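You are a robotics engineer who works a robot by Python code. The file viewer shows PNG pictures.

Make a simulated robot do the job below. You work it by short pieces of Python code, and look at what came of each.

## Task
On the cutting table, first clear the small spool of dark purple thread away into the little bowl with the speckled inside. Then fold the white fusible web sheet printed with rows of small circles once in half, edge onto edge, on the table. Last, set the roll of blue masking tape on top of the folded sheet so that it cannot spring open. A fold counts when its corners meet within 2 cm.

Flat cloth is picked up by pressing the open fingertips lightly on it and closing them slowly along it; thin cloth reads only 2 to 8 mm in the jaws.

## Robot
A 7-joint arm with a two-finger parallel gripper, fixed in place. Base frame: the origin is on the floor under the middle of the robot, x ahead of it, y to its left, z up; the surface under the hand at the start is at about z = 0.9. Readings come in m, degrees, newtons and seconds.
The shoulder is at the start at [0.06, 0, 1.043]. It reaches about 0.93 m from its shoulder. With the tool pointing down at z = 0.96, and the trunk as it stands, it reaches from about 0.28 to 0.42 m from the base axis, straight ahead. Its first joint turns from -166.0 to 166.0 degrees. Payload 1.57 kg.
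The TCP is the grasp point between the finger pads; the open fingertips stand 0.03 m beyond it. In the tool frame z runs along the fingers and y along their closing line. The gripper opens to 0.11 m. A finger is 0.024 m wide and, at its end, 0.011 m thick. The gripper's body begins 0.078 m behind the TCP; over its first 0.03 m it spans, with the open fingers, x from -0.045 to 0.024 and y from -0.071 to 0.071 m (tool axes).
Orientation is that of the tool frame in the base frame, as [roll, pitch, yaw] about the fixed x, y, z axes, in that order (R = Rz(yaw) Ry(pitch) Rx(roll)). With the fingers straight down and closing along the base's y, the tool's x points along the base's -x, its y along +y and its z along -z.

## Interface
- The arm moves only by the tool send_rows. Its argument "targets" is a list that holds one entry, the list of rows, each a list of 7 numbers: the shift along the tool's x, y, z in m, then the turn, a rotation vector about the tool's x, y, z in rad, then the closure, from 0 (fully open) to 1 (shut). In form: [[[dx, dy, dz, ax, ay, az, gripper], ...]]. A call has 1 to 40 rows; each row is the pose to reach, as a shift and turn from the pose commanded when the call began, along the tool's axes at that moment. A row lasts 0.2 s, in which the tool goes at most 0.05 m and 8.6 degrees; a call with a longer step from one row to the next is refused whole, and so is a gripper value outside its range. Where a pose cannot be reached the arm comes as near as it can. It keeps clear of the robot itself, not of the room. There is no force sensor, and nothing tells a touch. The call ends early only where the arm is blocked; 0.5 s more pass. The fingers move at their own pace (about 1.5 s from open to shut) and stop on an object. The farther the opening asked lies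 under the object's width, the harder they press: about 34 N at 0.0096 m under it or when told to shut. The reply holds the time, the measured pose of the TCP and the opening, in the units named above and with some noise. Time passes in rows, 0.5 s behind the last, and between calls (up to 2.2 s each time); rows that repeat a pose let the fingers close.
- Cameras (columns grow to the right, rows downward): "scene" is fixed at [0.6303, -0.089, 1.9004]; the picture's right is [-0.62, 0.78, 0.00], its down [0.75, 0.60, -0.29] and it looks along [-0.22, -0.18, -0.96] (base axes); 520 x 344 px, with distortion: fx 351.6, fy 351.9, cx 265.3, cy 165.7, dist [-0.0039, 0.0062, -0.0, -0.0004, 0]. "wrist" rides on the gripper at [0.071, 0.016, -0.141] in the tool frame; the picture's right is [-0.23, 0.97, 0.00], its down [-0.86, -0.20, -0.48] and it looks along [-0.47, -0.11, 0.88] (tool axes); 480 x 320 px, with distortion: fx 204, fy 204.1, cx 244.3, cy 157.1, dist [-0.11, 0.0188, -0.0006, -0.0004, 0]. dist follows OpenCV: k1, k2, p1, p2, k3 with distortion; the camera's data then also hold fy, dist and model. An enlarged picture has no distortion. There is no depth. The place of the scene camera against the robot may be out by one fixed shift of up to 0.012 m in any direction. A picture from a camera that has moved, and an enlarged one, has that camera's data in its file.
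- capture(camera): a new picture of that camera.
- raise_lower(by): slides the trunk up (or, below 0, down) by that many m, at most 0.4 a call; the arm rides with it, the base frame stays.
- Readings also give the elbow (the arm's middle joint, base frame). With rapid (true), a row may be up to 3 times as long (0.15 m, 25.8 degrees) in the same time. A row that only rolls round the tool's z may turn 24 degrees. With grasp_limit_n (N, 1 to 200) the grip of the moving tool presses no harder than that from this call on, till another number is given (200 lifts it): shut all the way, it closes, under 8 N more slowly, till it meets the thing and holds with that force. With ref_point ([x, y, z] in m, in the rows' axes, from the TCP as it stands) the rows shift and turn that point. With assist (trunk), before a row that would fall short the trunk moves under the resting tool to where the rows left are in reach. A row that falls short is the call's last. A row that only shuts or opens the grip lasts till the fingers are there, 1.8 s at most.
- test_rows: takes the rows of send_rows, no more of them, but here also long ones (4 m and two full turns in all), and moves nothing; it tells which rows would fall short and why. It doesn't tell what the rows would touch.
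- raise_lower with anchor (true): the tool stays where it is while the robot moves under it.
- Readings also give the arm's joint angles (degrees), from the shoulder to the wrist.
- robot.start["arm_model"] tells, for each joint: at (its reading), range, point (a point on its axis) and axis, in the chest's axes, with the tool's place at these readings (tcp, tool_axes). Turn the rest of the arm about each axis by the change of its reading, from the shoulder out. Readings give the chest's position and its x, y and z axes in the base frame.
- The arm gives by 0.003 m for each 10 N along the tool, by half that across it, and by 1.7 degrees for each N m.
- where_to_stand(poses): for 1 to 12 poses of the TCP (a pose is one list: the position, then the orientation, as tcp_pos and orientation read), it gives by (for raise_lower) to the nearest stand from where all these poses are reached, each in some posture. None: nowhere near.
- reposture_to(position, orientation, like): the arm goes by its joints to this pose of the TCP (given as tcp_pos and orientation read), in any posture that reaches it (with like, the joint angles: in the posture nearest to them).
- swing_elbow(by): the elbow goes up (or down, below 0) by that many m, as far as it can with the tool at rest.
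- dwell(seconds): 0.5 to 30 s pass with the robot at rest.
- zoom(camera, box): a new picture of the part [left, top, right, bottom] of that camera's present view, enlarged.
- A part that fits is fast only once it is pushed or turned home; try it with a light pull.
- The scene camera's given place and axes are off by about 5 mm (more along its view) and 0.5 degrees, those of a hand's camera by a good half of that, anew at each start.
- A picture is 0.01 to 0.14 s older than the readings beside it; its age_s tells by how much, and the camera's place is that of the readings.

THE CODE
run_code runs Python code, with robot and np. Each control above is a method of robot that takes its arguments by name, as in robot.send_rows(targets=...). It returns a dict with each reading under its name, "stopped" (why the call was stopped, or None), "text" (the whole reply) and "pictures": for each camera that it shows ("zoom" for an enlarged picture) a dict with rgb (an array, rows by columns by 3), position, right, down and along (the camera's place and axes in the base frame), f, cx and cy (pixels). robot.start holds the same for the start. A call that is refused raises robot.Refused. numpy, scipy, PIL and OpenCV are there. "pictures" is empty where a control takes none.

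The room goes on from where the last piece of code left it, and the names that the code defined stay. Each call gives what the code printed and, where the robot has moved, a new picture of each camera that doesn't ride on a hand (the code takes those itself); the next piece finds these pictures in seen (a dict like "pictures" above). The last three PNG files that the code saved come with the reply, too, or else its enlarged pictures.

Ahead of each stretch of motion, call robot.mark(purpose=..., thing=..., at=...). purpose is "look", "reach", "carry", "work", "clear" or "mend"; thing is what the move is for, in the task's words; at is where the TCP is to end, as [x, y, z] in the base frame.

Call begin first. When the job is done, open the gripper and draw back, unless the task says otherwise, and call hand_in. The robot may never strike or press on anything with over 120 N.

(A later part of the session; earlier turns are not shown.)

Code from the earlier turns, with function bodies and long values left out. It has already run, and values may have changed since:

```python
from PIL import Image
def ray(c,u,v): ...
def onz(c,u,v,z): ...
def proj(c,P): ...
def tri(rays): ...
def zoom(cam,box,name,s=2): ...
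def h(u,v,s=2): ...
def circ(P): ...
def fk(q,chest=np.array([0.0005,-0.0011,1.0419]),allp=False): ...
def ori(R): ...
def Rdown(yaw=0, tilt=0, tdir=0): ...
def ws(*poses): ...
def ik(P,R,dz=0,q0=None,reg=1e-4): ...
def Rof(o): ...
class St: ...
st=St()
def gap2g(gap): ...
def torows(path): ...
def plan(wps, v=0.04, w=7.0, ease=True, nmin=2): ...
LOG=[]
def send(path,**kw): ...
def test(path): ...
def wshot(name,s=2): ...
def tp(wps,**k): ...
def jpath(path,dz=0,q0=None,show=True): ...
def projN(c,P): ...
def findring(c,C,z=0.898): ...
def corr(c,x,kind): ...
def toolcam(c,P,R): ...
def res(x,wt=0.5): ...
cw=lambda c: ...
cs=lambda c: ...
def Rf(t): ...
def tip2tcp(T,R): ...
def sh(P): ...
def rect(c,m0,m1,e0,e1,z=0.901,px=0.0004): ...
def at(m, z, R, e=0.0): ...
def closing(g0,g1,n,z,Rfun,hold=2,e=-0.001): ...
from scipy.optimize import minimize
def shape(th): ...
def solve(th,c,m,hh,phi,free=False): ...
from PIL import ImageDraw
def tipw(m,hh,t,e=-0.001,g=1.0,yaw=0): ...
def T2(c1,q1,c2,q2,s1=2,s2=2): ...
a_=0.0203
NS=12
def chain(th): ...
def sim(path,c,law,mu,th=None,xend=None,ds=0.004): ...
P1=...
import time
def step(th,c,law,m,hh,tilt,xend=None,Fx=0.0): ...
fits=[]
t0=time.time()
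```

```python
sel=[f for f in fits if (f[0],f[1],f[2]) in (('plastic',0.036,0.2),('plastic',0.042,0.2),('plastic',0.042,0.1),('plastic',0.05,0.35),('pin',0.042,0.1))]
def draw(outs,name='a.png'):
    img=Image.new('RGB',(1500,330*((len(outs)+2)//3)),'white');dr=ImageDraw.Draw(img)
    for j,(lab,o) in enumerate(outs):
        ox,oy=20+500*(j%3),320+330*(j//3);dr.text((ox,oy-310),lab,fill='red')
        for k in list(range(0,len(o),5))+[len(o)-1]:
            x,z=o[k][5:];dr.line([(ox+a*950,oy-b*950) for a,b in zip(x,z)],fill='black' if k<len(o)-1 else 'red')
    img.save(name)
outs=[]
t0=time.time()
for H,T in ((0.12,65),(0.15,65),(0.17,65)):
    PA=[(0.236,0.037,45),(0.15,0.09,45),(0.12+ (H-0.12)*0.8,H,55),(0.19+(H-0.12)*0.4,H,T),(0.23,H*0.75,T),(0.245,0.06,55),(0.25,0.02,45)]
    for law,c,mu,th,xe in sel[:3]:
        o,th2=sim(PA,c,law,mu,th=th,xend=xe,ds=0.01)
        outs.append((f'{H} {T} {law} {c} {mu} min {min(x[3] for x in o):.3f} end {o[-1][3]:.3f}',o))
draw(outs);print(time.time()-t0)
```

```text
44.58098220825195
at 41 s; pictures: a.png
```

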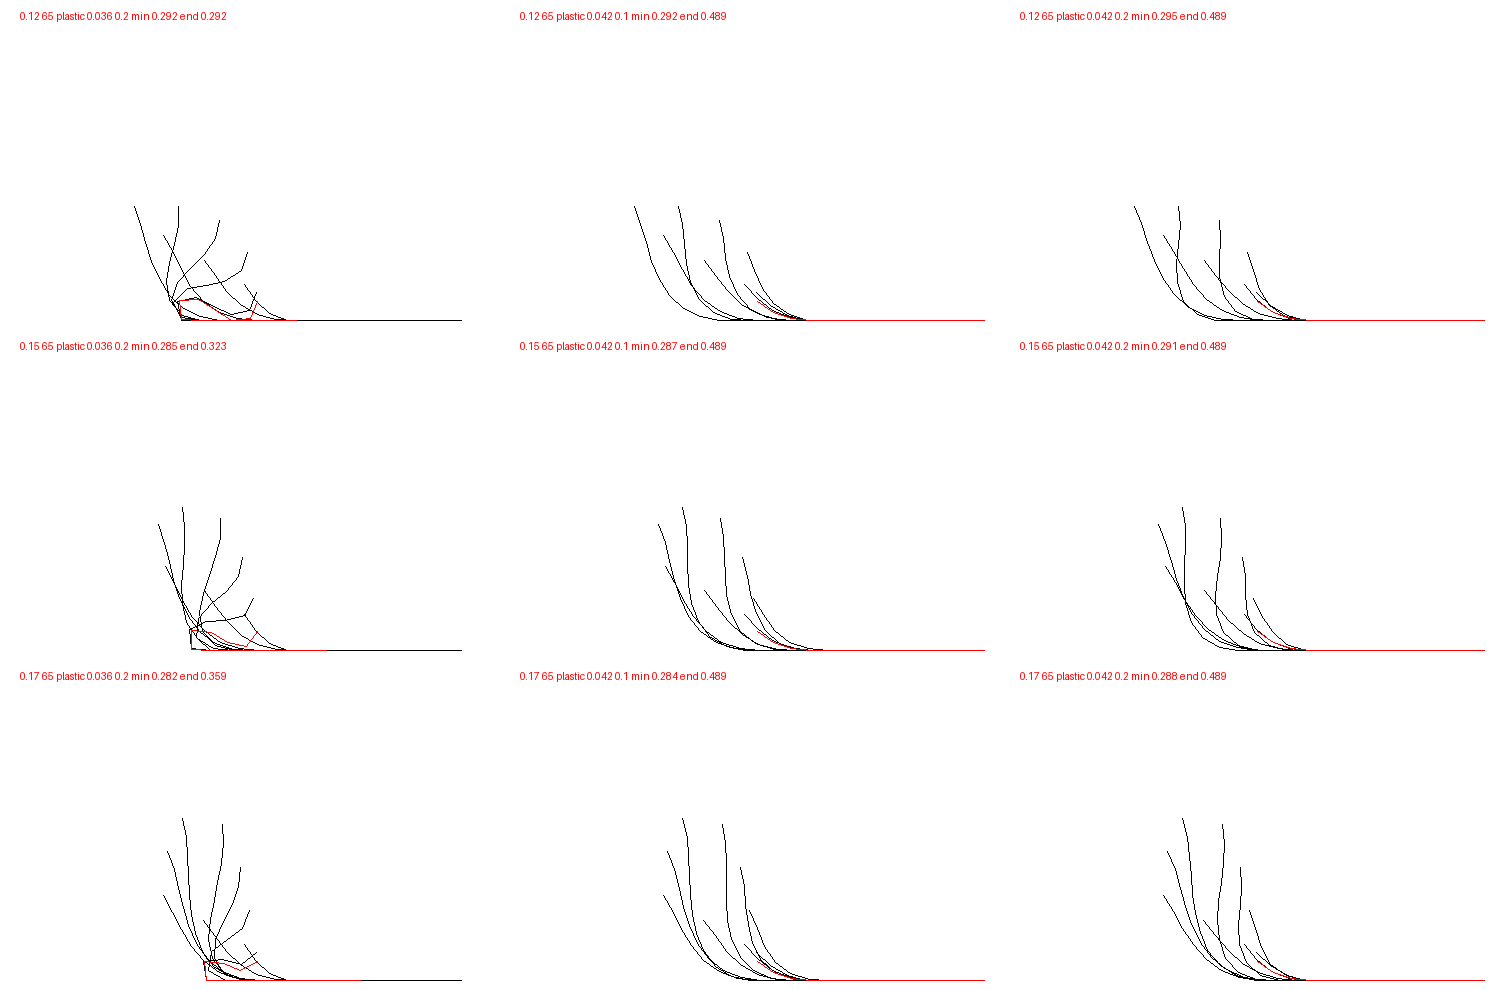

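```python
wps=[tipw(0.185,0.07,45),tipw(0.125,0.125,45)]
pp=plan(wps,v=0.014,w=4)
t_=robot.test_rows(targets=[torows(pp)])['text'];print(len(pp),t_)
if 'every row' in t_:
    robot.mark(purpose='mend',thing='white fusible web sheet',at=wps[-1][0].tolist())
    r=send(pp)
    W12=wshot('w.png',3)
    z34=zoom('scene',[185,115,345,250],'b.png')
```

```text
13 every row is in reach
t 44.5 tcp [0.4176, -0.2947, 1.0495] err mm [0.  0.3 2.8] rot err [-0.1  0.1 -0. ] gap 0.0016 stopped None q [8.4, 2.3, 35.2, 90.5, 61.6, 36.9, -39.9] trunk [-0.544, 0.046]
at 45 s; pictures: scene, w.png, b.png
```

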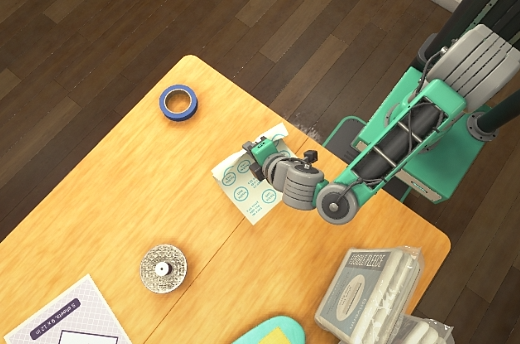

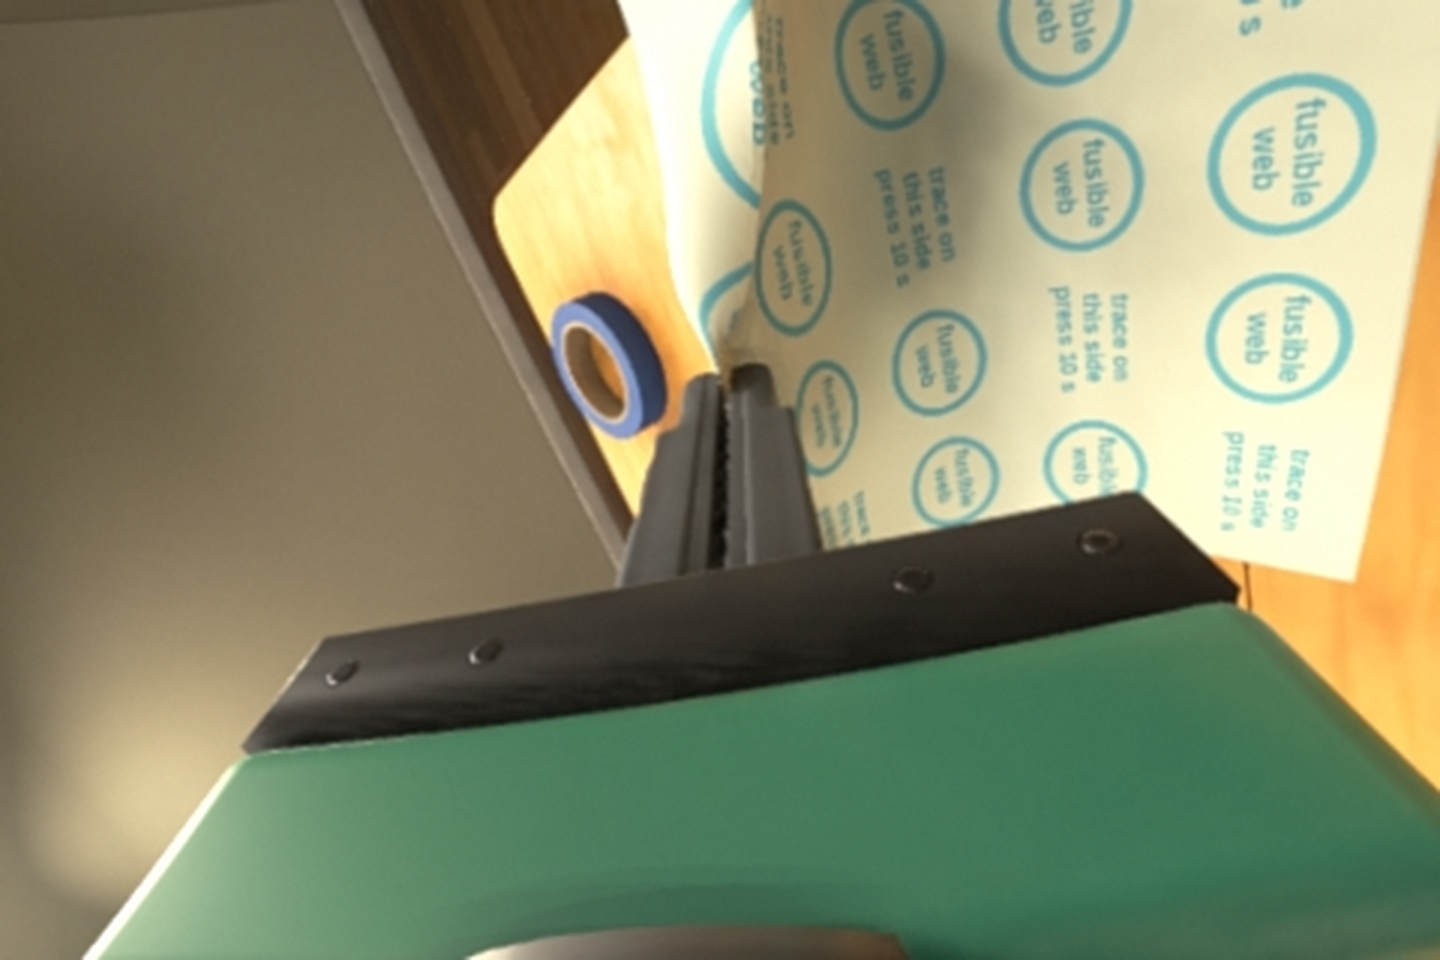

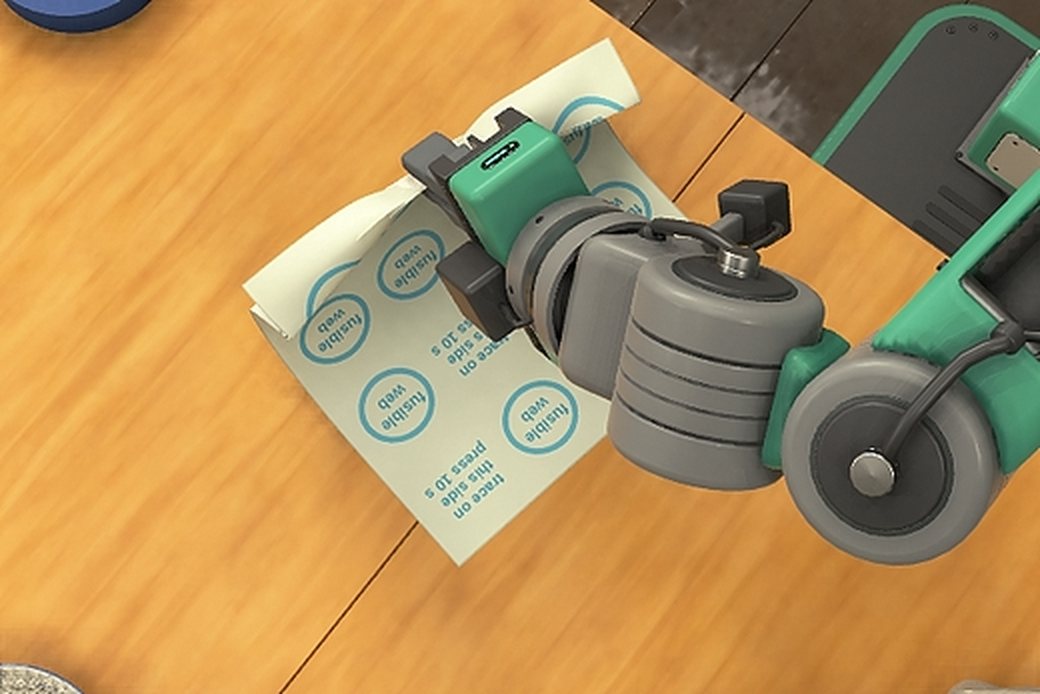

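```python
print('c3r3',T2(z34,(411,265),W12,(938,362),2,3))
print('c3r4',T2(z34,(335,328),W12,(955,481),2,3))
print('c4r4',T2(z34,(397,404),W12,(1094,466),2,3))
print('B',T2(z34,(458,567),W12,(1355,581),2,3),sh(onz(cs(z34),*h(458,567),0.901)))
print('c5r3',T2(z34,(540,417),W12,(1279,338),2,3))
print('c5r2',sh(onz(cw(W12),*h(1290,154,3),0.901)))
print('edge',[sh(onz(cw(W12),*h(*q,3),0.901)) for q in [(1355,581),(1400,330),(1438,110)]])
r=LOG[-1];print('tip',sh(np.array(r['tcp_pos'])+0.03*Rof(r['orientation'])[:,2]))
o_,d_=ray(cw(W12),*h(827,418,3))
for t in np.arange(0.19,0.25,0.01): print(sh(o_+t*d_))
z35=zoom('scene',[210,140,270,185],'a.png')
z36=zoom('wrist',[190,30,310,150],'b.png')
z37=zoom('scene',[245,115,305,160],'c.png')
for law,c,mu,th,xe in fits:
    if mu in(0.2,0.35) :
        o,th2=sim([(0.236,0.037,45),(0.185,0.07,45),(0.125,0.126,45)],c,law,mu,th=th,xend=xe,ds=0.02);x,z=o[-1][5:]
        k=(np.array([0.098,0.156,0.214])-0.0595)/a_
        print(law,c,mu,'end',round(x[-1],3),np.interp(k,np.arange(13),x).round(3),np.interp(k,np.arange(13),z).round(3))
```

```text
c3r3 (array([0.1343, 0.0229, 0.928 ]), np.float64(0.0007))
c3r4 (array([0.138 , 0.0778, 0.9283]), np.float64(0.0006))
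c4r4 (array([0.1872, 0.0741, 0.9009]), np.float64(0.0006))
B (array([0.28  , 0.1017, 0.8986]), np.float64(0.0007)) [0.281  0.1017 0.901 ]
c5r3 (array([0.2422, 0.0152, 0.8996]), np.float64(0.0))
c5r2 [ 0.2387 -0.0401  0.901 ]
edge [array([0.2791, 0.1003, 0.901 ]), array([0.2716, 0.0099, 0.901 ]), array([ 0.2679, -0.0471,  0.901 ])]
tip [ 0.1253 -0.0011  1.0283]
[0.1412 0.009  1.0077]
[0.1351 0.0131 1.0009]
[0.129  0.0172 0.9942]
[0.1229 0.0214 0.9874]
[0.1169 0.0255 0.9806]
[0.1108 0.0296 0.9739]
plastic 0.036 0.2 end 0.291 [0.137 0.157 0.202] [0.09  0.035 0.002]
plastic 0.042 0.2 end 0.297 [0.14  0.163 0.208] [0.09  0.037 0.004]
plastic 0.05 0.2 end 0.302 [0.142 0.168 0.213] [0.091 0.04  0.005]
plastic 0.05 0.35 end 0.305 [0.143 0.171 0.216] [0.092 0.041 0.007]
plastic 0.06 0.2 end 0.308 [0.145 0.175 0.22 ] [0.093 0.043 0.009]
plastic 0.06 0.35 end 0.31 [0.145 0.176 0.222] [0.093 0.044 0.01 ]
pin 0.05 0.2 end 0.294 [0.134 0.159 0.205] [0.089 0.036 0.004]
pin 0.06 0.2 end 0.3 [0.137 0.164 0.211] [0.089 0.039 0.006]
sin 0.055 0.2 end 0.273 [0.117 0.136 0.184] [0.089 0.035 0.004]
at 45 s; pictures: a.png, b.png, c.png
```

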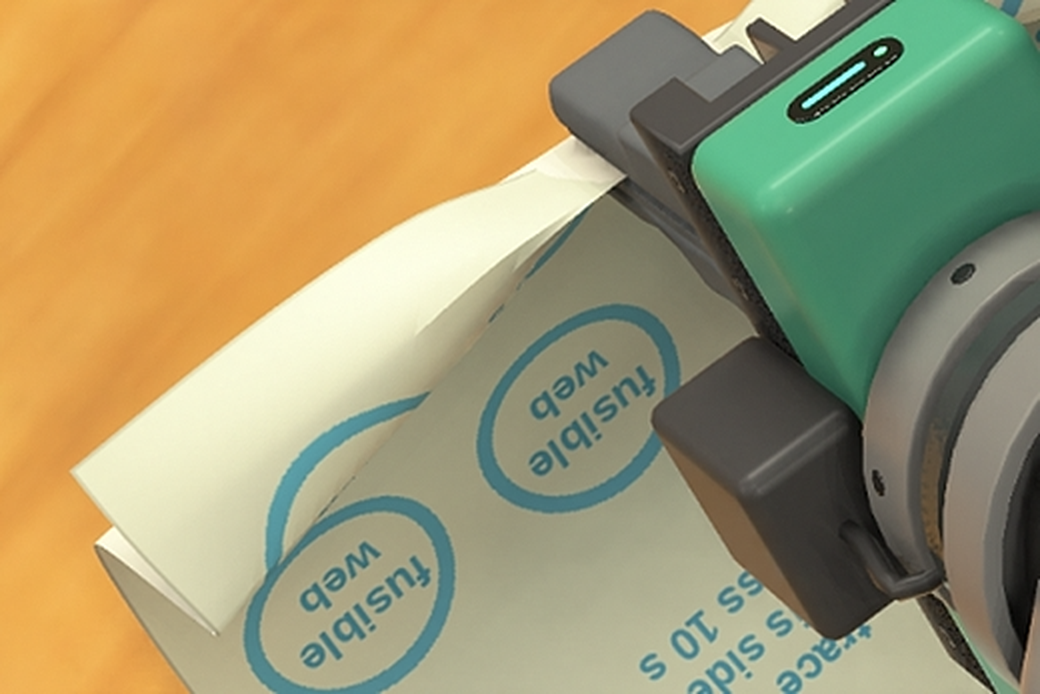

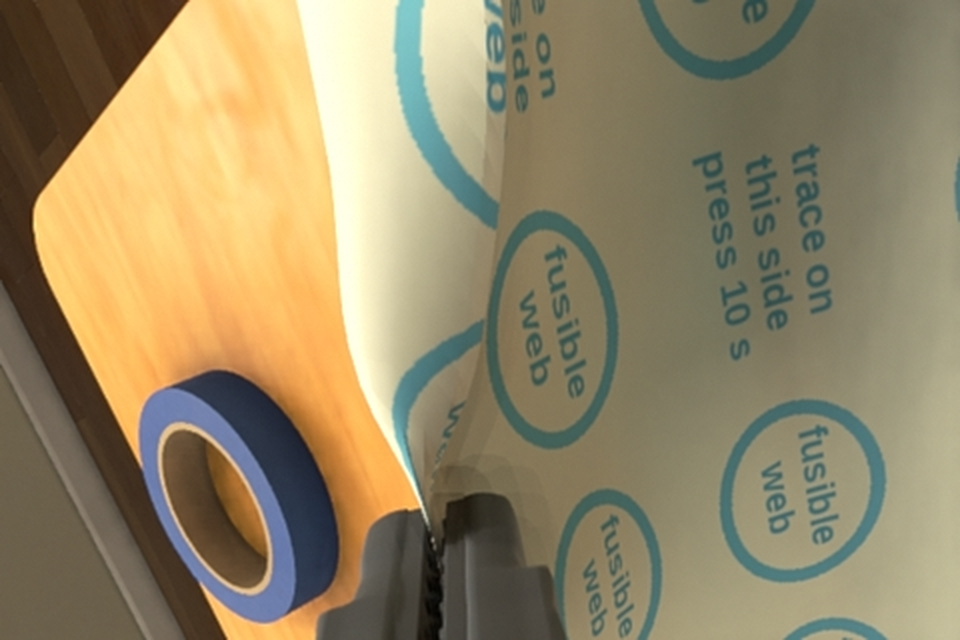

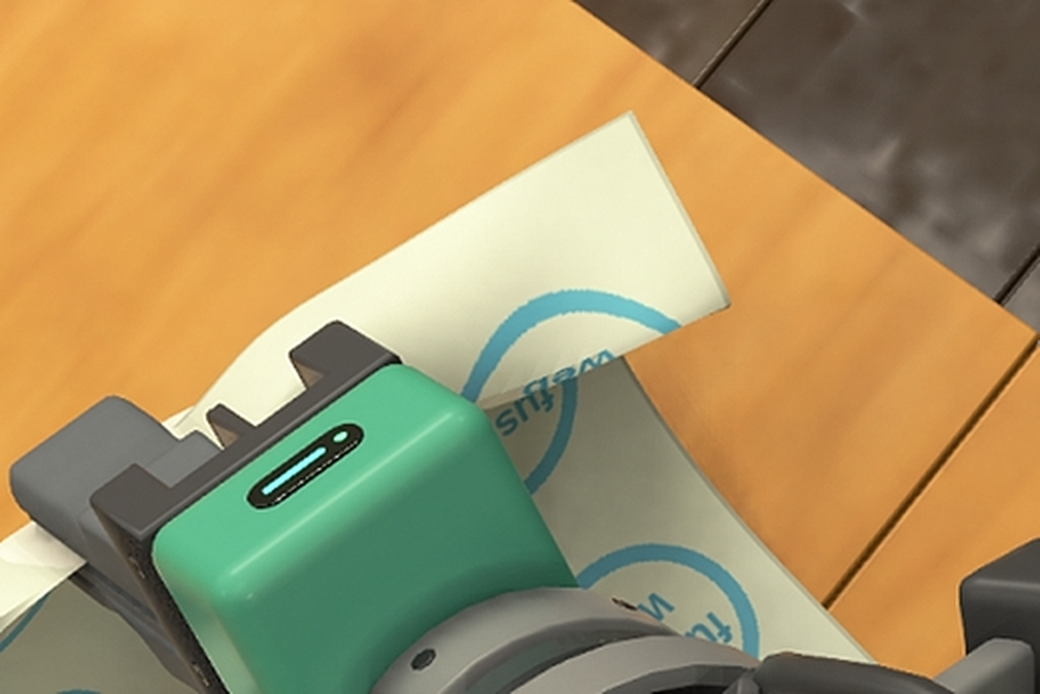

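```python
def off(path,d): return [(m-d*np.sin(np.radians(t))*min(1,hh/0.02),hh-d*np.cos(np.radians(t))*min(1,hh/0.02),t) for m,hh,t in path]
P2=[(0.236,0.037,45),(0.185,0.07,45),(0.125,0.1255,45)]
k=(np.array([0.098,0.156,0.214])-0.0595)/a_
t0=time.time()
for law,c,mu in [('pin',0.028,0.03),('pin',0.028,0.07),('pin',0.035,0.05),('pin',0.035,0.1),('pin',0.035,0.15),('plastic',0.025,0.05),('plastic',0.025,0.1),('plastic',0.03,0.1),('plastic',0.03,0.2),('sin',0.03,0.03),('sin',0.037,0.05)]:
    o1,th=sim(off(P1,0.007),c,law,mu,ds=0.012);x,z=o1[-1][5:]
    o2,th2=sim(off(P2,0.007),c,law,mu,th=th,xend=o1[-1][3],ds=0.02);x2,z2_=o2[-1][5:]
    print(law,c,mu,'| end',round(x[-1],3),'col2',x[2].round(3),z[2].round(4),'| end',round(x2[-1],3),np.interp(k,np.arange(13),x2).round(3),np.interp(k,np.arange(13),z2_).round(3))
print('seen | end 0.468 col2 0.264 0.0075 | end 0.271 [0.119 0.133 0.183] [0.083 0.027 0.0]',time.time()-t0)
z38=robot.zoom(camera='scene',box=[185,115,345,250])['pictures']['zoom']
print(np.abs(z38['rgb'].astype(float)-z34['rgb']).mean())
```

```text
pin 0.028 0.03 | end 0.462 col2 0.259 0.0033 | end 0.27 [0.122 0.133 0.18 ] [ 0.082  0.026 -0.   ]
pin 0.028 0.07 | end 0.461 col2 0.258 0.0025 | end 0.274 [0.123 0.137 0.184] [ 0.082  0.026 -0.   ]
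pin 0.035 0.05 | end 0.464 col2 0.261 0.0054 | end 0.277 [0.123 0.139 0.187] [0.082 0.027 0.   ]
pin 0.035 0.1 | end 0.463 col2 0.261 0.0049 | end 0.281 [0.125 0.144 0.192] [0.082 0.028 0.001]
pin 0.035 0.15 | end 0.327 col2 0.191 0.0372 | end 0.284 [0.126 0.147 0.195] [0.083 0.029 0.001]
plastic 0.025 0.05 | end 0.461 col2 0.258 0.0027 | end 0.274 [0.126 0.137 0.184] [ 0.083  0.026 -0.   ]
plastic 0.025 0.1 | end 0.459 col2 0.256 0.0007 | end 0.278 [0.127 0.142 0.188] [ 0.083  0.027 -0.   ]
plastic 0.03 0.1 | end 0.462 col2 0.26 0.0037 | end 0.282 [0.129 0.146 0.193] [0.083 0.028 0.   ]
plastic 0.03 0.2 | end 0.329 col2 0.2 0.0161 | end 0.288 [0.131 0.152 0.199] [0.084 0.03  0.001]
sin 0.03 0.03 | end 0.451 col2 0.248 -0.0 | end 0.263 [0.116 0.126 0.174] [ 0.082  0.026 -0.   ]
sin 0.037 0.05 | end 0.451 col2 0.248 0.0001 | end 0.266 [0.114 0.129 0.177] [0.083 0.027 0.   ]
seen | end 0.468 col2 0.264 0.0075 | end 0.271 [0.119 0.133 0.183] [0.083 0.027 0.0] 55.72484803199768
0.8083555013670287
at 45 s; pictures: 191_zoom.png
```

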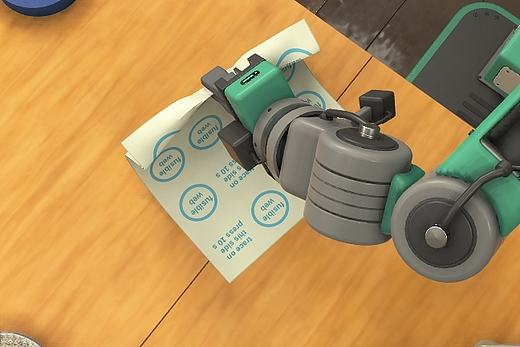

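```python
def dyn(rows,x0,z0,cases,T=None,dt=1e-4,lagtau=0.08,d=0.007,drag=0.5):
    # rows: (m,h,tilt) every 0.2 s from t=0 ; cases: (law,c,mu)
    rows=np.array(rows,float);tt=np.arange(len(rows))*0.2;T=T or tt[-1]+0.9
    n=len(cases);X=np.array(x0,float).copy();Z=np.array(z0,float).copy();VX=np.zeros_like(X);VZ=np.zeros_like(X)
    B=np.array([9.81*c[1]**3/a_**2 for c in cases])[:,None];mu=np.array([c[2] for c in cases])[:,None]
    law=np.array([c[0] for c in cases]);r0=np.where((law=='sin')|(law=='lin'),-np.pi/2,0.);w0=np.where(law=='pin',0.,1.);sn=(law!='lin')[:,None]
    ms=np.ones(NS+1);ms[-1]=0.5;ks=4e6;p=rows[0].copy();rec=[];dprev=None
    for i in range(int(T/dt)):
        t=i*dt
        if i%10==0: tg=np.array([np.interp(t,tt,rows[:,k]) for k in range(3)])
        v=(tg-p)/lagtau;p=p+v*dt;tl=np.radians(p[2])
        X[:,0]=p[0]-d*np.sin(tl);Z[:,0]=p[1]-d*np.cos(tl);VX[:,0]=v[0];VZ[:,0]=v[1]
        dx=np.diff(X);dz=np.diff(Z);l=np.hypot(dx,dz);ux=dx/l;uz=dz/l;th=np.arctan2(dz,dx)
        f=ks*(l-a_)+200*(np.diff(VX)*ux+np.diff(VZ)*uz)
        dd=np.diff(np.c_[r0-tl,th]);dd=(dd+np.pi)%(2*np.pi)-np.pi
        rate=np.zeros_like(dd) if dprev is None else ((dd-dprev+np.pi)%(2*np.pi)-np.pi)/dt;dprev=dd
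        M=B*(np.where(sn,np.sin(dd),dd)+0.004*rate);M[:,0]*=w0
        Q=(M-np.c_[M[:,1:],np.zeros(n)])/l
        fx=f*ux-Q*uz;fz=f*uz+Q*ux
        FX=np.zeros_like(X);FZ=np.zeros_like(X);FX[:,:-1]+=fx;FX[:,1:]-=fx;FZ[:,:-1]+=fz;FZ[:,1:]-=fz
        Nn=np.where(Z<0,np.maximum(-1e5*Z-400*VZ,0),0)
        VX+=dt*(FX/ms-drag*VX);VZ+=dt*((FZ+Nn)/ms-9.81-drag*VZ)
        VX=np.sign(VX)*np.maximum(np.abs(VX)-mu*Nn/ms*dt,0)
        X+=dt*VX;Z+=dt*VZ
        if i%1000==0: rec.append((X.copy(),Z.copy()))
    rec.append((X.copy(),Z.copy()));return rec
cases=[(l,c,mu) for l in('pin','plastic','sin') for c in (0.027,0.035) for mu in (0.03,0.08,0.15,0.3)]
o2,th2=sim([(0.12,0.12,45),(0.12,0.1205,45)],0.03,'pin',0.05,th=np.radians([-90,-90,-85,-75,-55,-30,-10,0,0,0,0,0.]),xend=0.271,ds=0.02);xi,zi=o2[-1][5:]
X0=np.tile(xi,(len(cases),1));Z0_=np.tile(zi,(len(cases),1))
def show(rec):
    X,Z=rec[-1]
    print(' '.join(f"{'F' if X[j].min()<X[j,0]-0.04 else '-'}{X[j,-1]:.2f}"+('|' if j%4==3 else '') for j in range(len(cases))))
t0=time.time()
S=(0.125,0.1255,45)
for name,rows in dict(normal=[S,(0.17,0.11,53),(0.205,0.075,55),(0.225,0.035,50),(0.228,0.015,45)],
                      normal_low=[S,(0.168,0.10,53),(0.205,0.066,55),(0.23,0.025,48),(0.23,0.015,45)],
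                      rapid=[S,(0.205,0.08,55),(0.225,0.02,45)],
                      rapid1=[S,(0.22,0.025,45),(0.222,0.015,45)]).items():
    print(name);show(dyn(rows,X0,Z0_,cases))
print(time.time()-t0)
```

```text
normal
-0.39 F0.31 F0.27 F0.27| -0.47 -0.39 F0.27 F0.27| -0.42 F0.30 F0.28 F0.27| -0.46 -0.46 F0.29 F0.27| -0.39 F0.31 F0.27 F0.27| -0.46 F0.35 F0.27 F0.27|
normal_low
-0.39 F0.31 F0.27 F0.27| -0.47 F0.35 F0.27 F0.27| -0.47 F0.34 F0.27 F0.27| -0.47 -0.47 F0.31 F0.27| F0.35 F0.31 F0.27 F0.27| -0.43 F0.35 F0.27 F0.27|
rapid
F0.30 F0.26 F0.26 F0.27| -0.39 F0.30 F0.27 F0.27| F0.33 F0.28 F0.28 F0.27| F0.36 F0.31 F0.27 F0.27| F0.30 F0.29 F0.26 F0.27| F0.35 F0.30 F0.26 F0.26|
rapid1
F0.30 F0.30 F0.26 F0.26| F0.34 F0.30 F0.27 F0.27| F0.34 F0.30 F0.26 F0.26| F0.30 F0.34 F0.26 F0.26| F0.30 F0.30 F0.26 F0.26| F0.30 F0.30 F0.26 F0.26|
10.384056568145752
at 45 s; pictures: none, as the robot has not moved
```

```python
for name,rows in dict(a=[S,(0.19,0.088,50),(0.228,0.030,45)],b=[S,(0.20,0.075,50),(0.232,0.028,45)],c=[S,(0.205,0.065,48),(0.236,0.028,45)]).items():
    print(name);show(dyn(rows,X0,Z0_,cases,lagtau=0.12))
pp=[tipw(0.203,0.07,49,e=-0.003),tipw(0.234,0.028,45,e=-0.005),tipw(0.234,0.028,45,e=-0.005)]
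try: print(robot.test_rows(targets=[torows(pp)],rapid=True)['text'])
except Exception as ex: print(ex); test(pp)
jpath(pp,dz=0.095,q0=LOG[-1]['joint angles']);
```

```text
a
F0.35 F0.31 F0.27 F0.27| -0.46 F0.35 F0.27 F0.27| F0.32 F0.29 F0.28 F0.27| -0.46 F0.36 F0.28 F0.27| F0.31 F0.31 F0.27 F0.27| -0.41 F0.31 F0.27 F0.27|
b
F0.32 F0.32 F0.27 F0.27| -0.46 F0.32 F0.27 F0.27| F0.32 F0.29 F0.28 F0.28| -0.46 F0.32 F0.28 F0.28| F0.32 F0.32 F0.27 F0.27| F0.35 F0.31 F0.27 F0.27|
c
F0.32 F0.32 F0.28 F0.28| -0.47 F0.32 F0.28 F0.28| F0.33 F0.29 F0.28 F0.28| -0.47 F0.33 F0.28 F0.28| F0.32 F0.32 F0.28 F0.28| F0.36 F0.32 F0.28 F0.28|
every row is in reach
[ 0.435 -0.217  0.99 ] [ -4.  10.  40.  88.  66.  38. -27.] 0.0
[ 0.44  -0.188  0.95 ] [ -6.  11.  42.  87.  60.  40. -20.] 0.0
[ 0.44  -0.188  0.95 ] [ -6.  11.  42.  87.  60.  40. -20.] 0.0
at 45 s; pictures: scene
```

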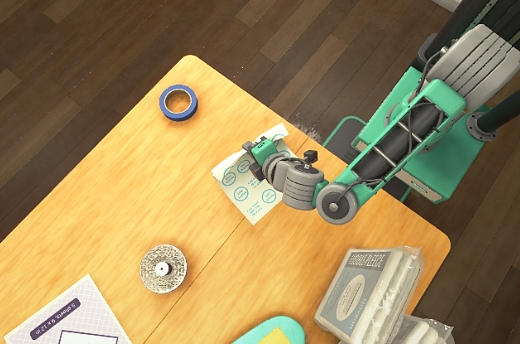

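```python
pp=[tipw(0.198,0.074,48,e=-0.003),tipw(0.228,0.028,45,e=-0.005),tipw(0.228,0.028,45,e=-0.005),tipw(0.228,0.028,45,e=-0.005)]
robot.mark(purpose='work',thing='white fusible web sheet',at=pp[-1][0].tolist())
r=send(pp,rapid=True)
W13=wshot('w.png',3)
z39=zoom('scene',[200,125,350,265],'b.png')
```

```text
t 45.8 tcp [0.4383, -0.1945, 0.9479] err mm [-0.6 -0.4 -1.8] rot err [ 0.1  0.2 -0.1] gap 0.0016 stopped None q [-5.2, 11.3, 41.6, 88.0, 59.0, 39.2, -19.9] trunk [-0.544, 0.046]
at 46 s; pictures: scene, w.png, b.png
```

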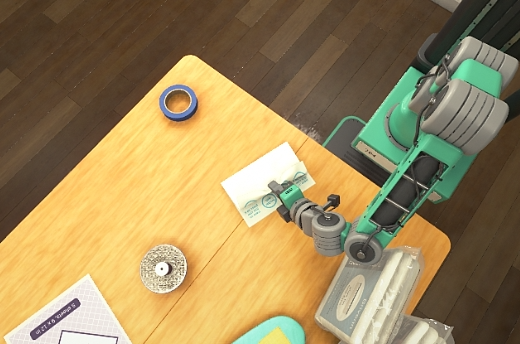

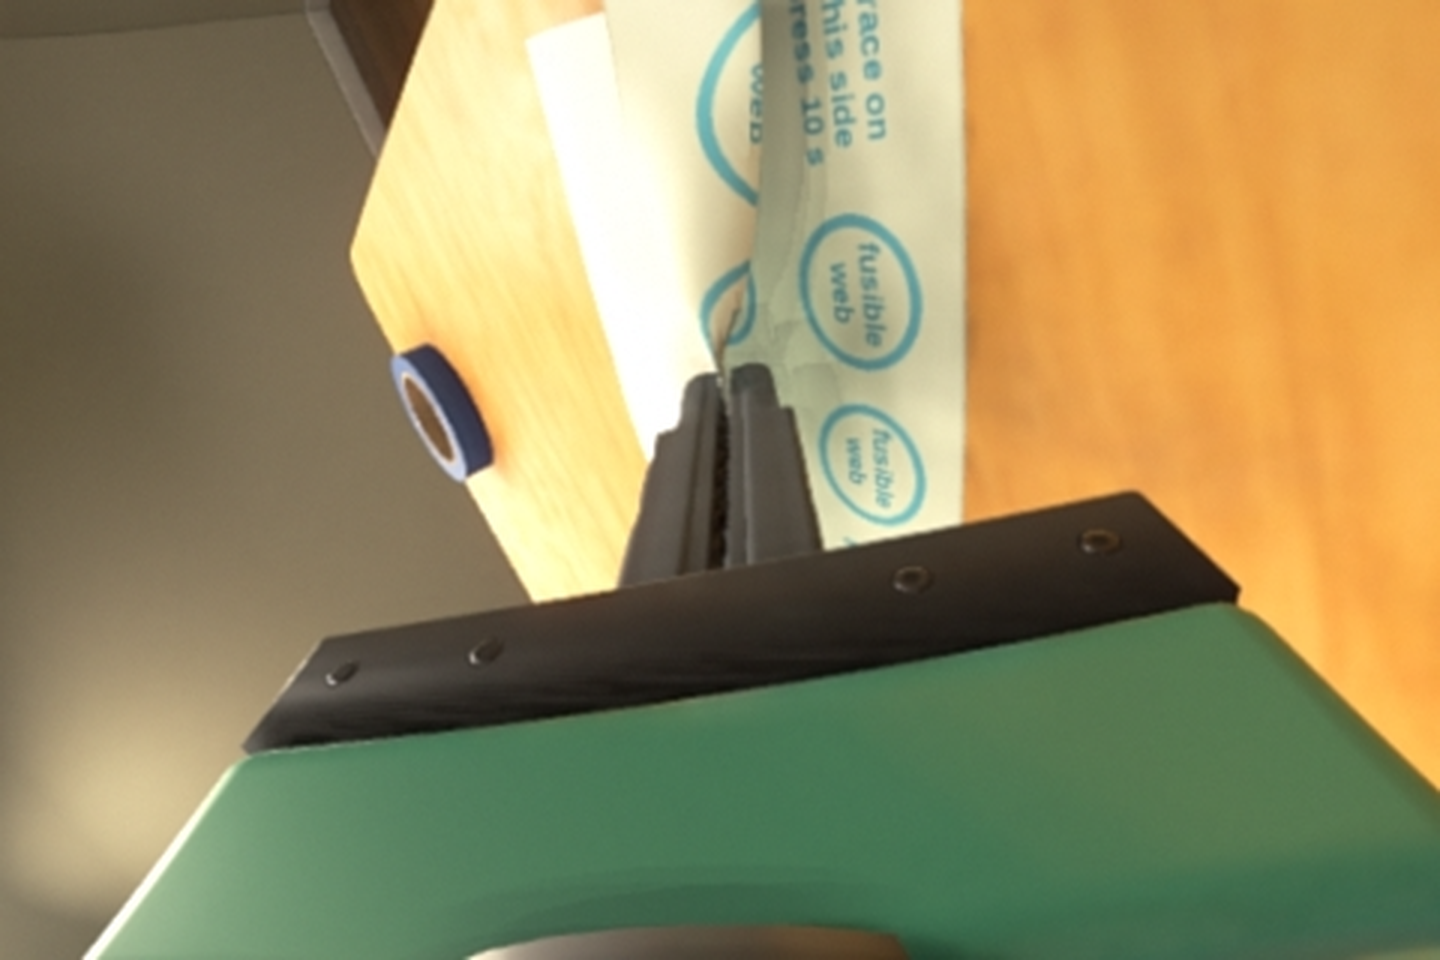

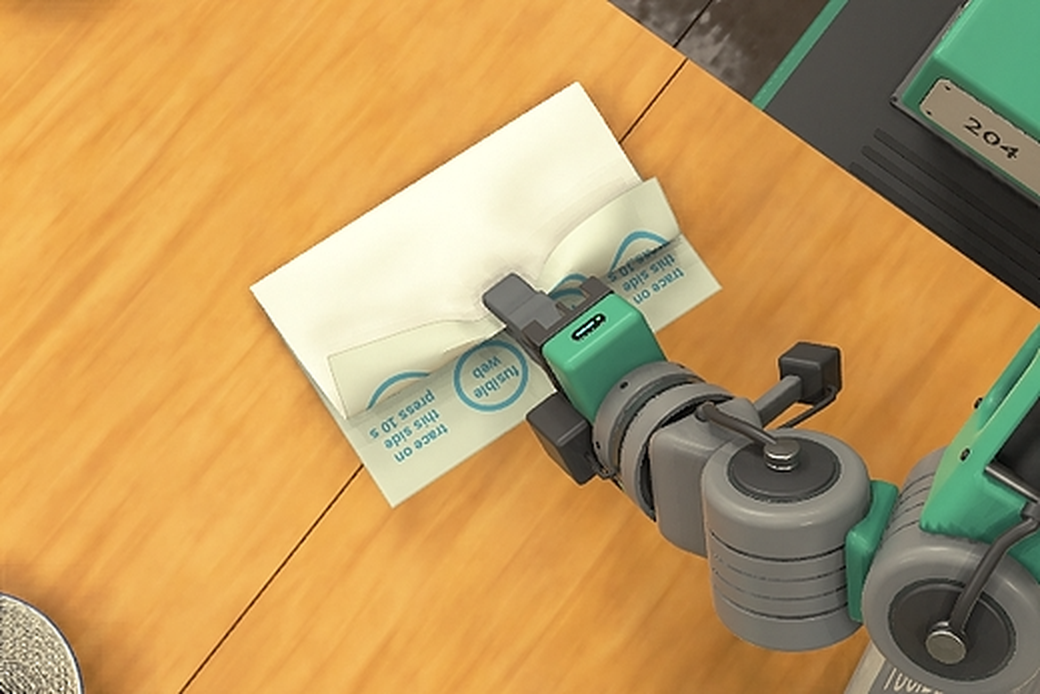

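```python
z40=zoom('scene',[215,165,295,235],'a.png')
z41=zoom('scene',[265,135,335,195],'b.png')
z42=zoom('wrist',[160,0,340,130],'c.png')
for n,q in dict(A=(722,287),B=(392,507),foldN=(578,82),foldF=(249,288)).items(): print(n,sh(onz(cs(z39),*h(*q),0.901)),sh(onz(cs(z39),*h(*q),0.92)))
for n,q in dict(D=(657,177),apexN=(679,232),C=(327,354),apexF=(344,419)).items(): print(n,[sh(onz(cs(z39),*h(*q),z)) for z in (0.92,0.94,0.96)])
r=LOG[-1];print('tip',sh(np.array(r['tcp_pos'])+0.03*Rof(r['orientation'])[:,2]))
print('foldN',T2(z39,(578,82),W13,(526,39),2,3))
```

```text
A [ 0.2945 -0.1162  0.901 ] [ 0.2965 -0.1111  0.92  ]
B [0.279  0.1134 0.901 ] [0.2813 0.1141 0.92  ]
foldN [ 0.1433 -0.1291  0.901 ] [ 0.1481 -0.1237  0.92  ]
foldF [0.1264 0.1035 0.901 ] [0.1316 0.1044 0.92  ]
D [array([ 0.2225, -0.1235,  0.92  ]), array([ 0.2261, -0.1178,  0.94  ]), array([ 0.2297, -0.1122,  0.96  ])]
apexN [array([ 0.2561, -0.1124,  0.92  ]), array([ 0.259, -0.107,  0.94 ]), array([ 0.2619, -0.1016,  0.96  ])]
C [array([0.1899, 0.0917, 0.92  ]), array([0.1942, 0.0929, 0.94  ]), array([0.1984, 0.0941, 0.96  ])]
apexF [array([0.2256, 0.1061, 0.92  ]), array([0.2292, 0.107 , 0.94  ]), array([0.2327, 0.1079, 0.96  ])]
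tip [ 0.2275 -0.0056  0.9266]
foldN (array([ 0.1459, -0.1271,  0.911 ]), np.float64(0.0008))
at 46 s; pictures: a.png, b.png, c.png
```

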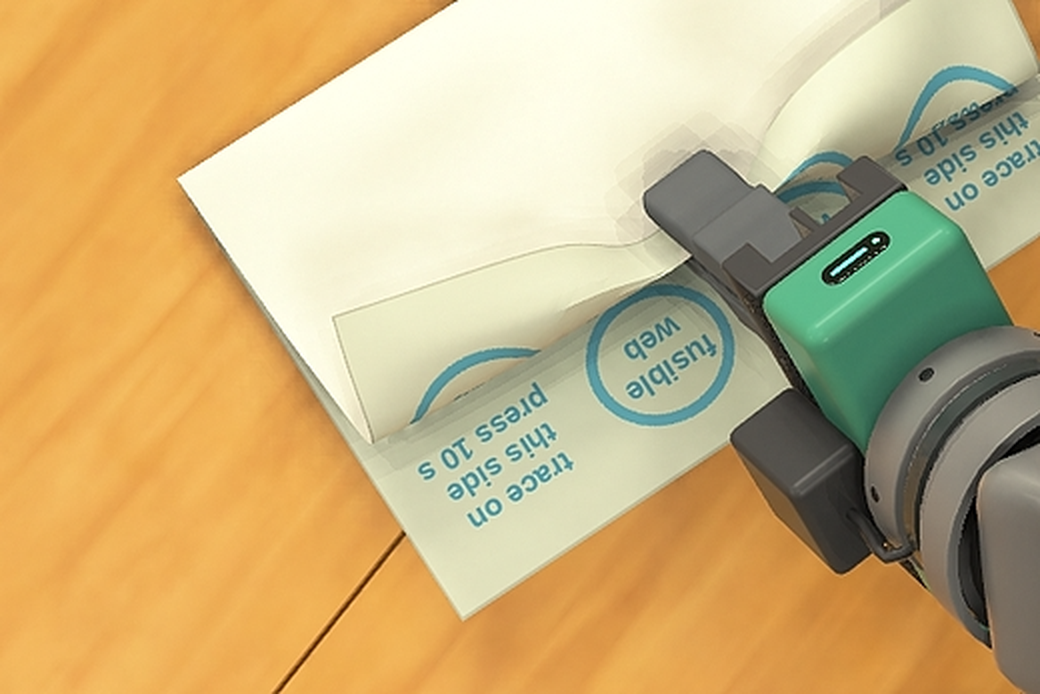

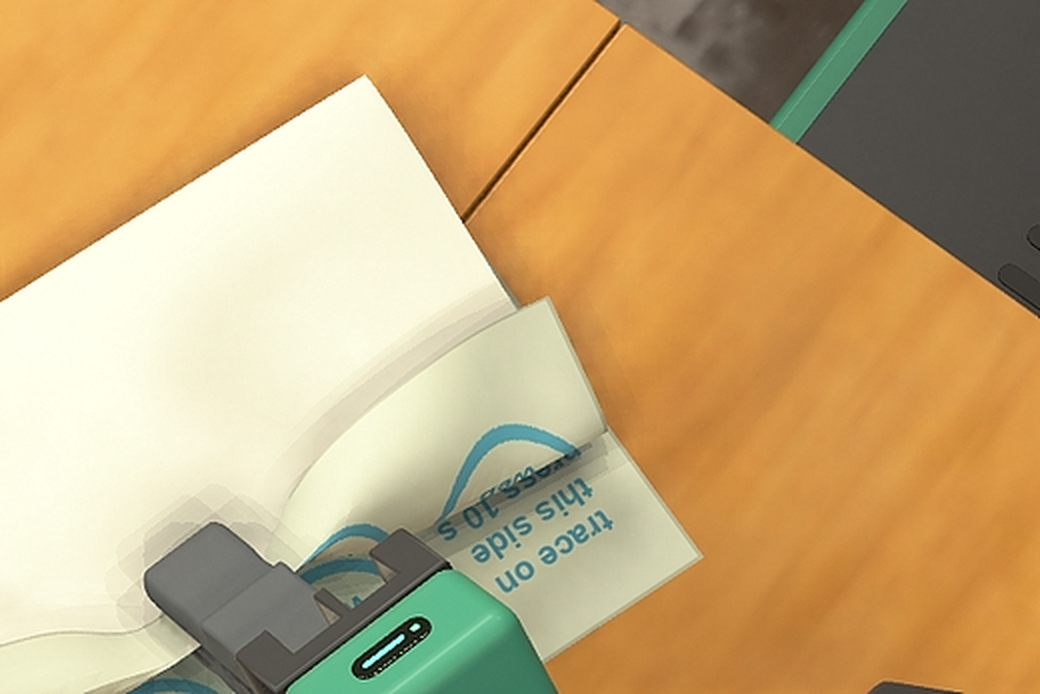

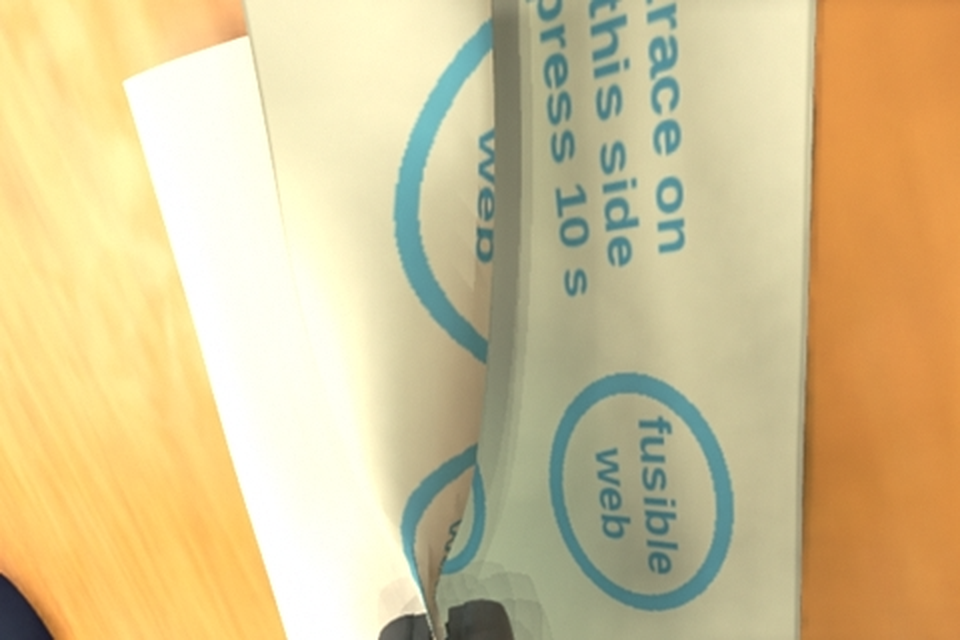

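```python
gO=gap2g(0.028)
P_,R_=st.P.copy(),st.R
Pw=P_-0.045*R_[:,2]+[0,0,0.02]
robot.mark(purpose='clear',thing='white fusible web sheet',at=Pw.tolist())
pp=[(P_,R_,gO),(P_,R_,gO)]+[(P,R,gO) for P,R,g in plan([(Pw,R_,gO)],v=0.018)]
r=send(pp)
W14=wshot('w.png',3)
z43=zoom('scene',[205,130,335,240],'b.png')
```

```text
t 48.4 tcp [0.4467, -0.1651, 1.0015] err mm [ 0.  -1.8 -0. ] rot err [ 0.1  0.2 -0.1] gap 0.0276 stopped None q [-9.7, 9.5, 36.8, 87.8, 66.1, 45.2, -26.0] trunk [-0.544, 0.046]
at 49 s; pictures: scene, w.png, b.png
```

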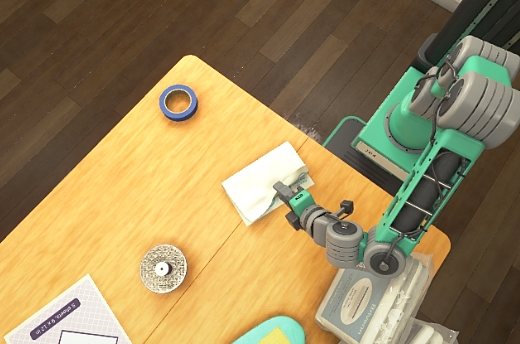

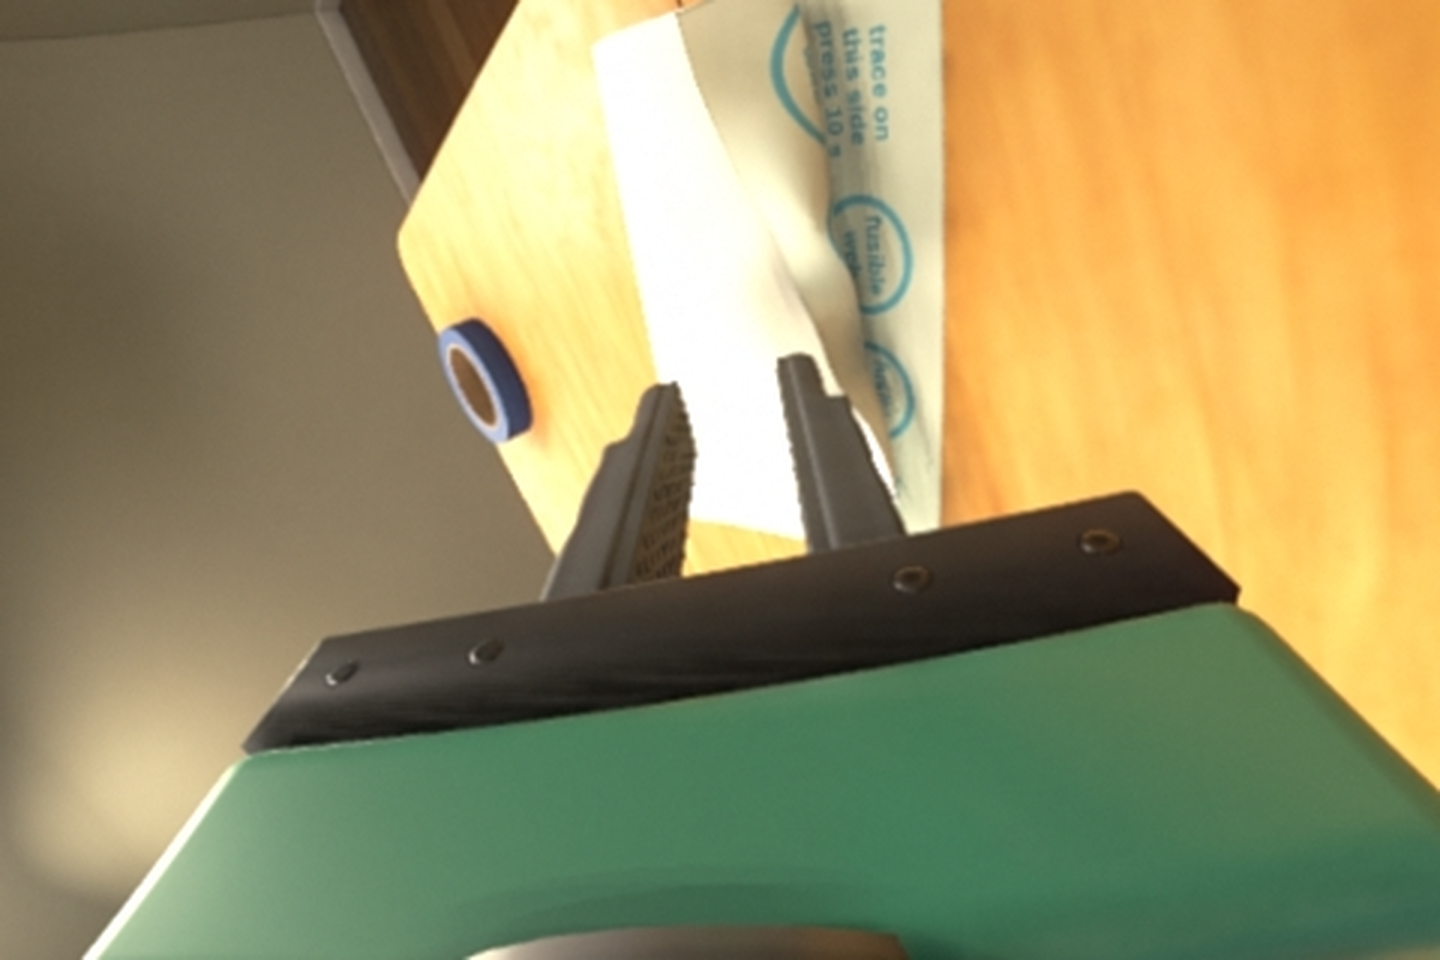

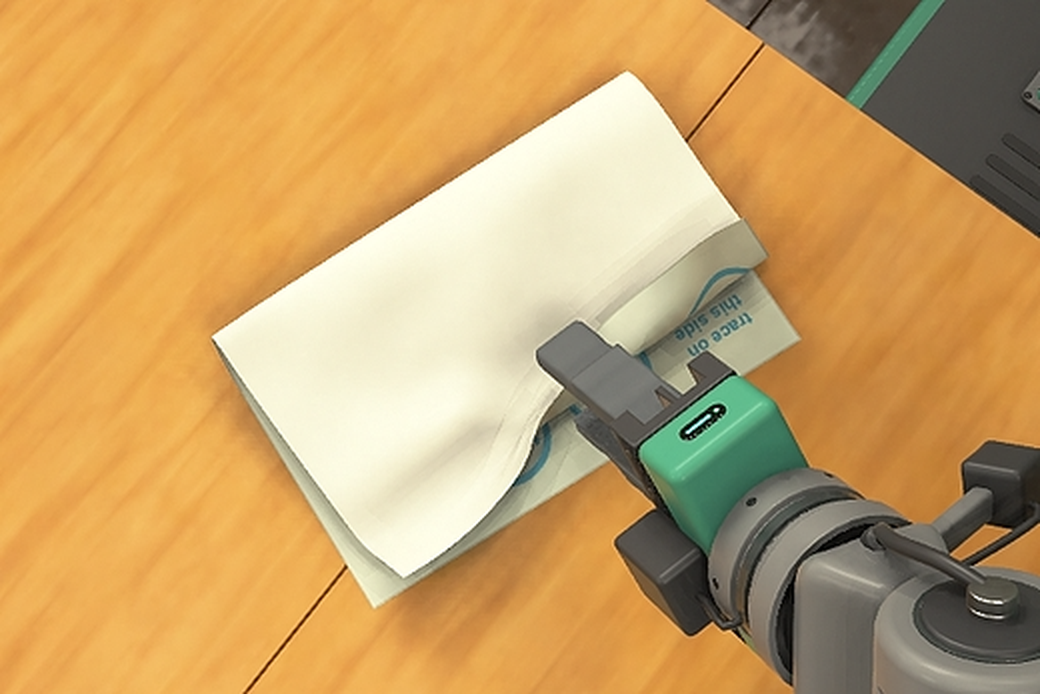

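```python
r=robot.dwell(seconds=2)
W15=wshot('w.png',3)
z44=zoom('scene',[205,130,335,240],'b.png')
```

```text
at 51 s; pictures: scene, w.png, b.png
```

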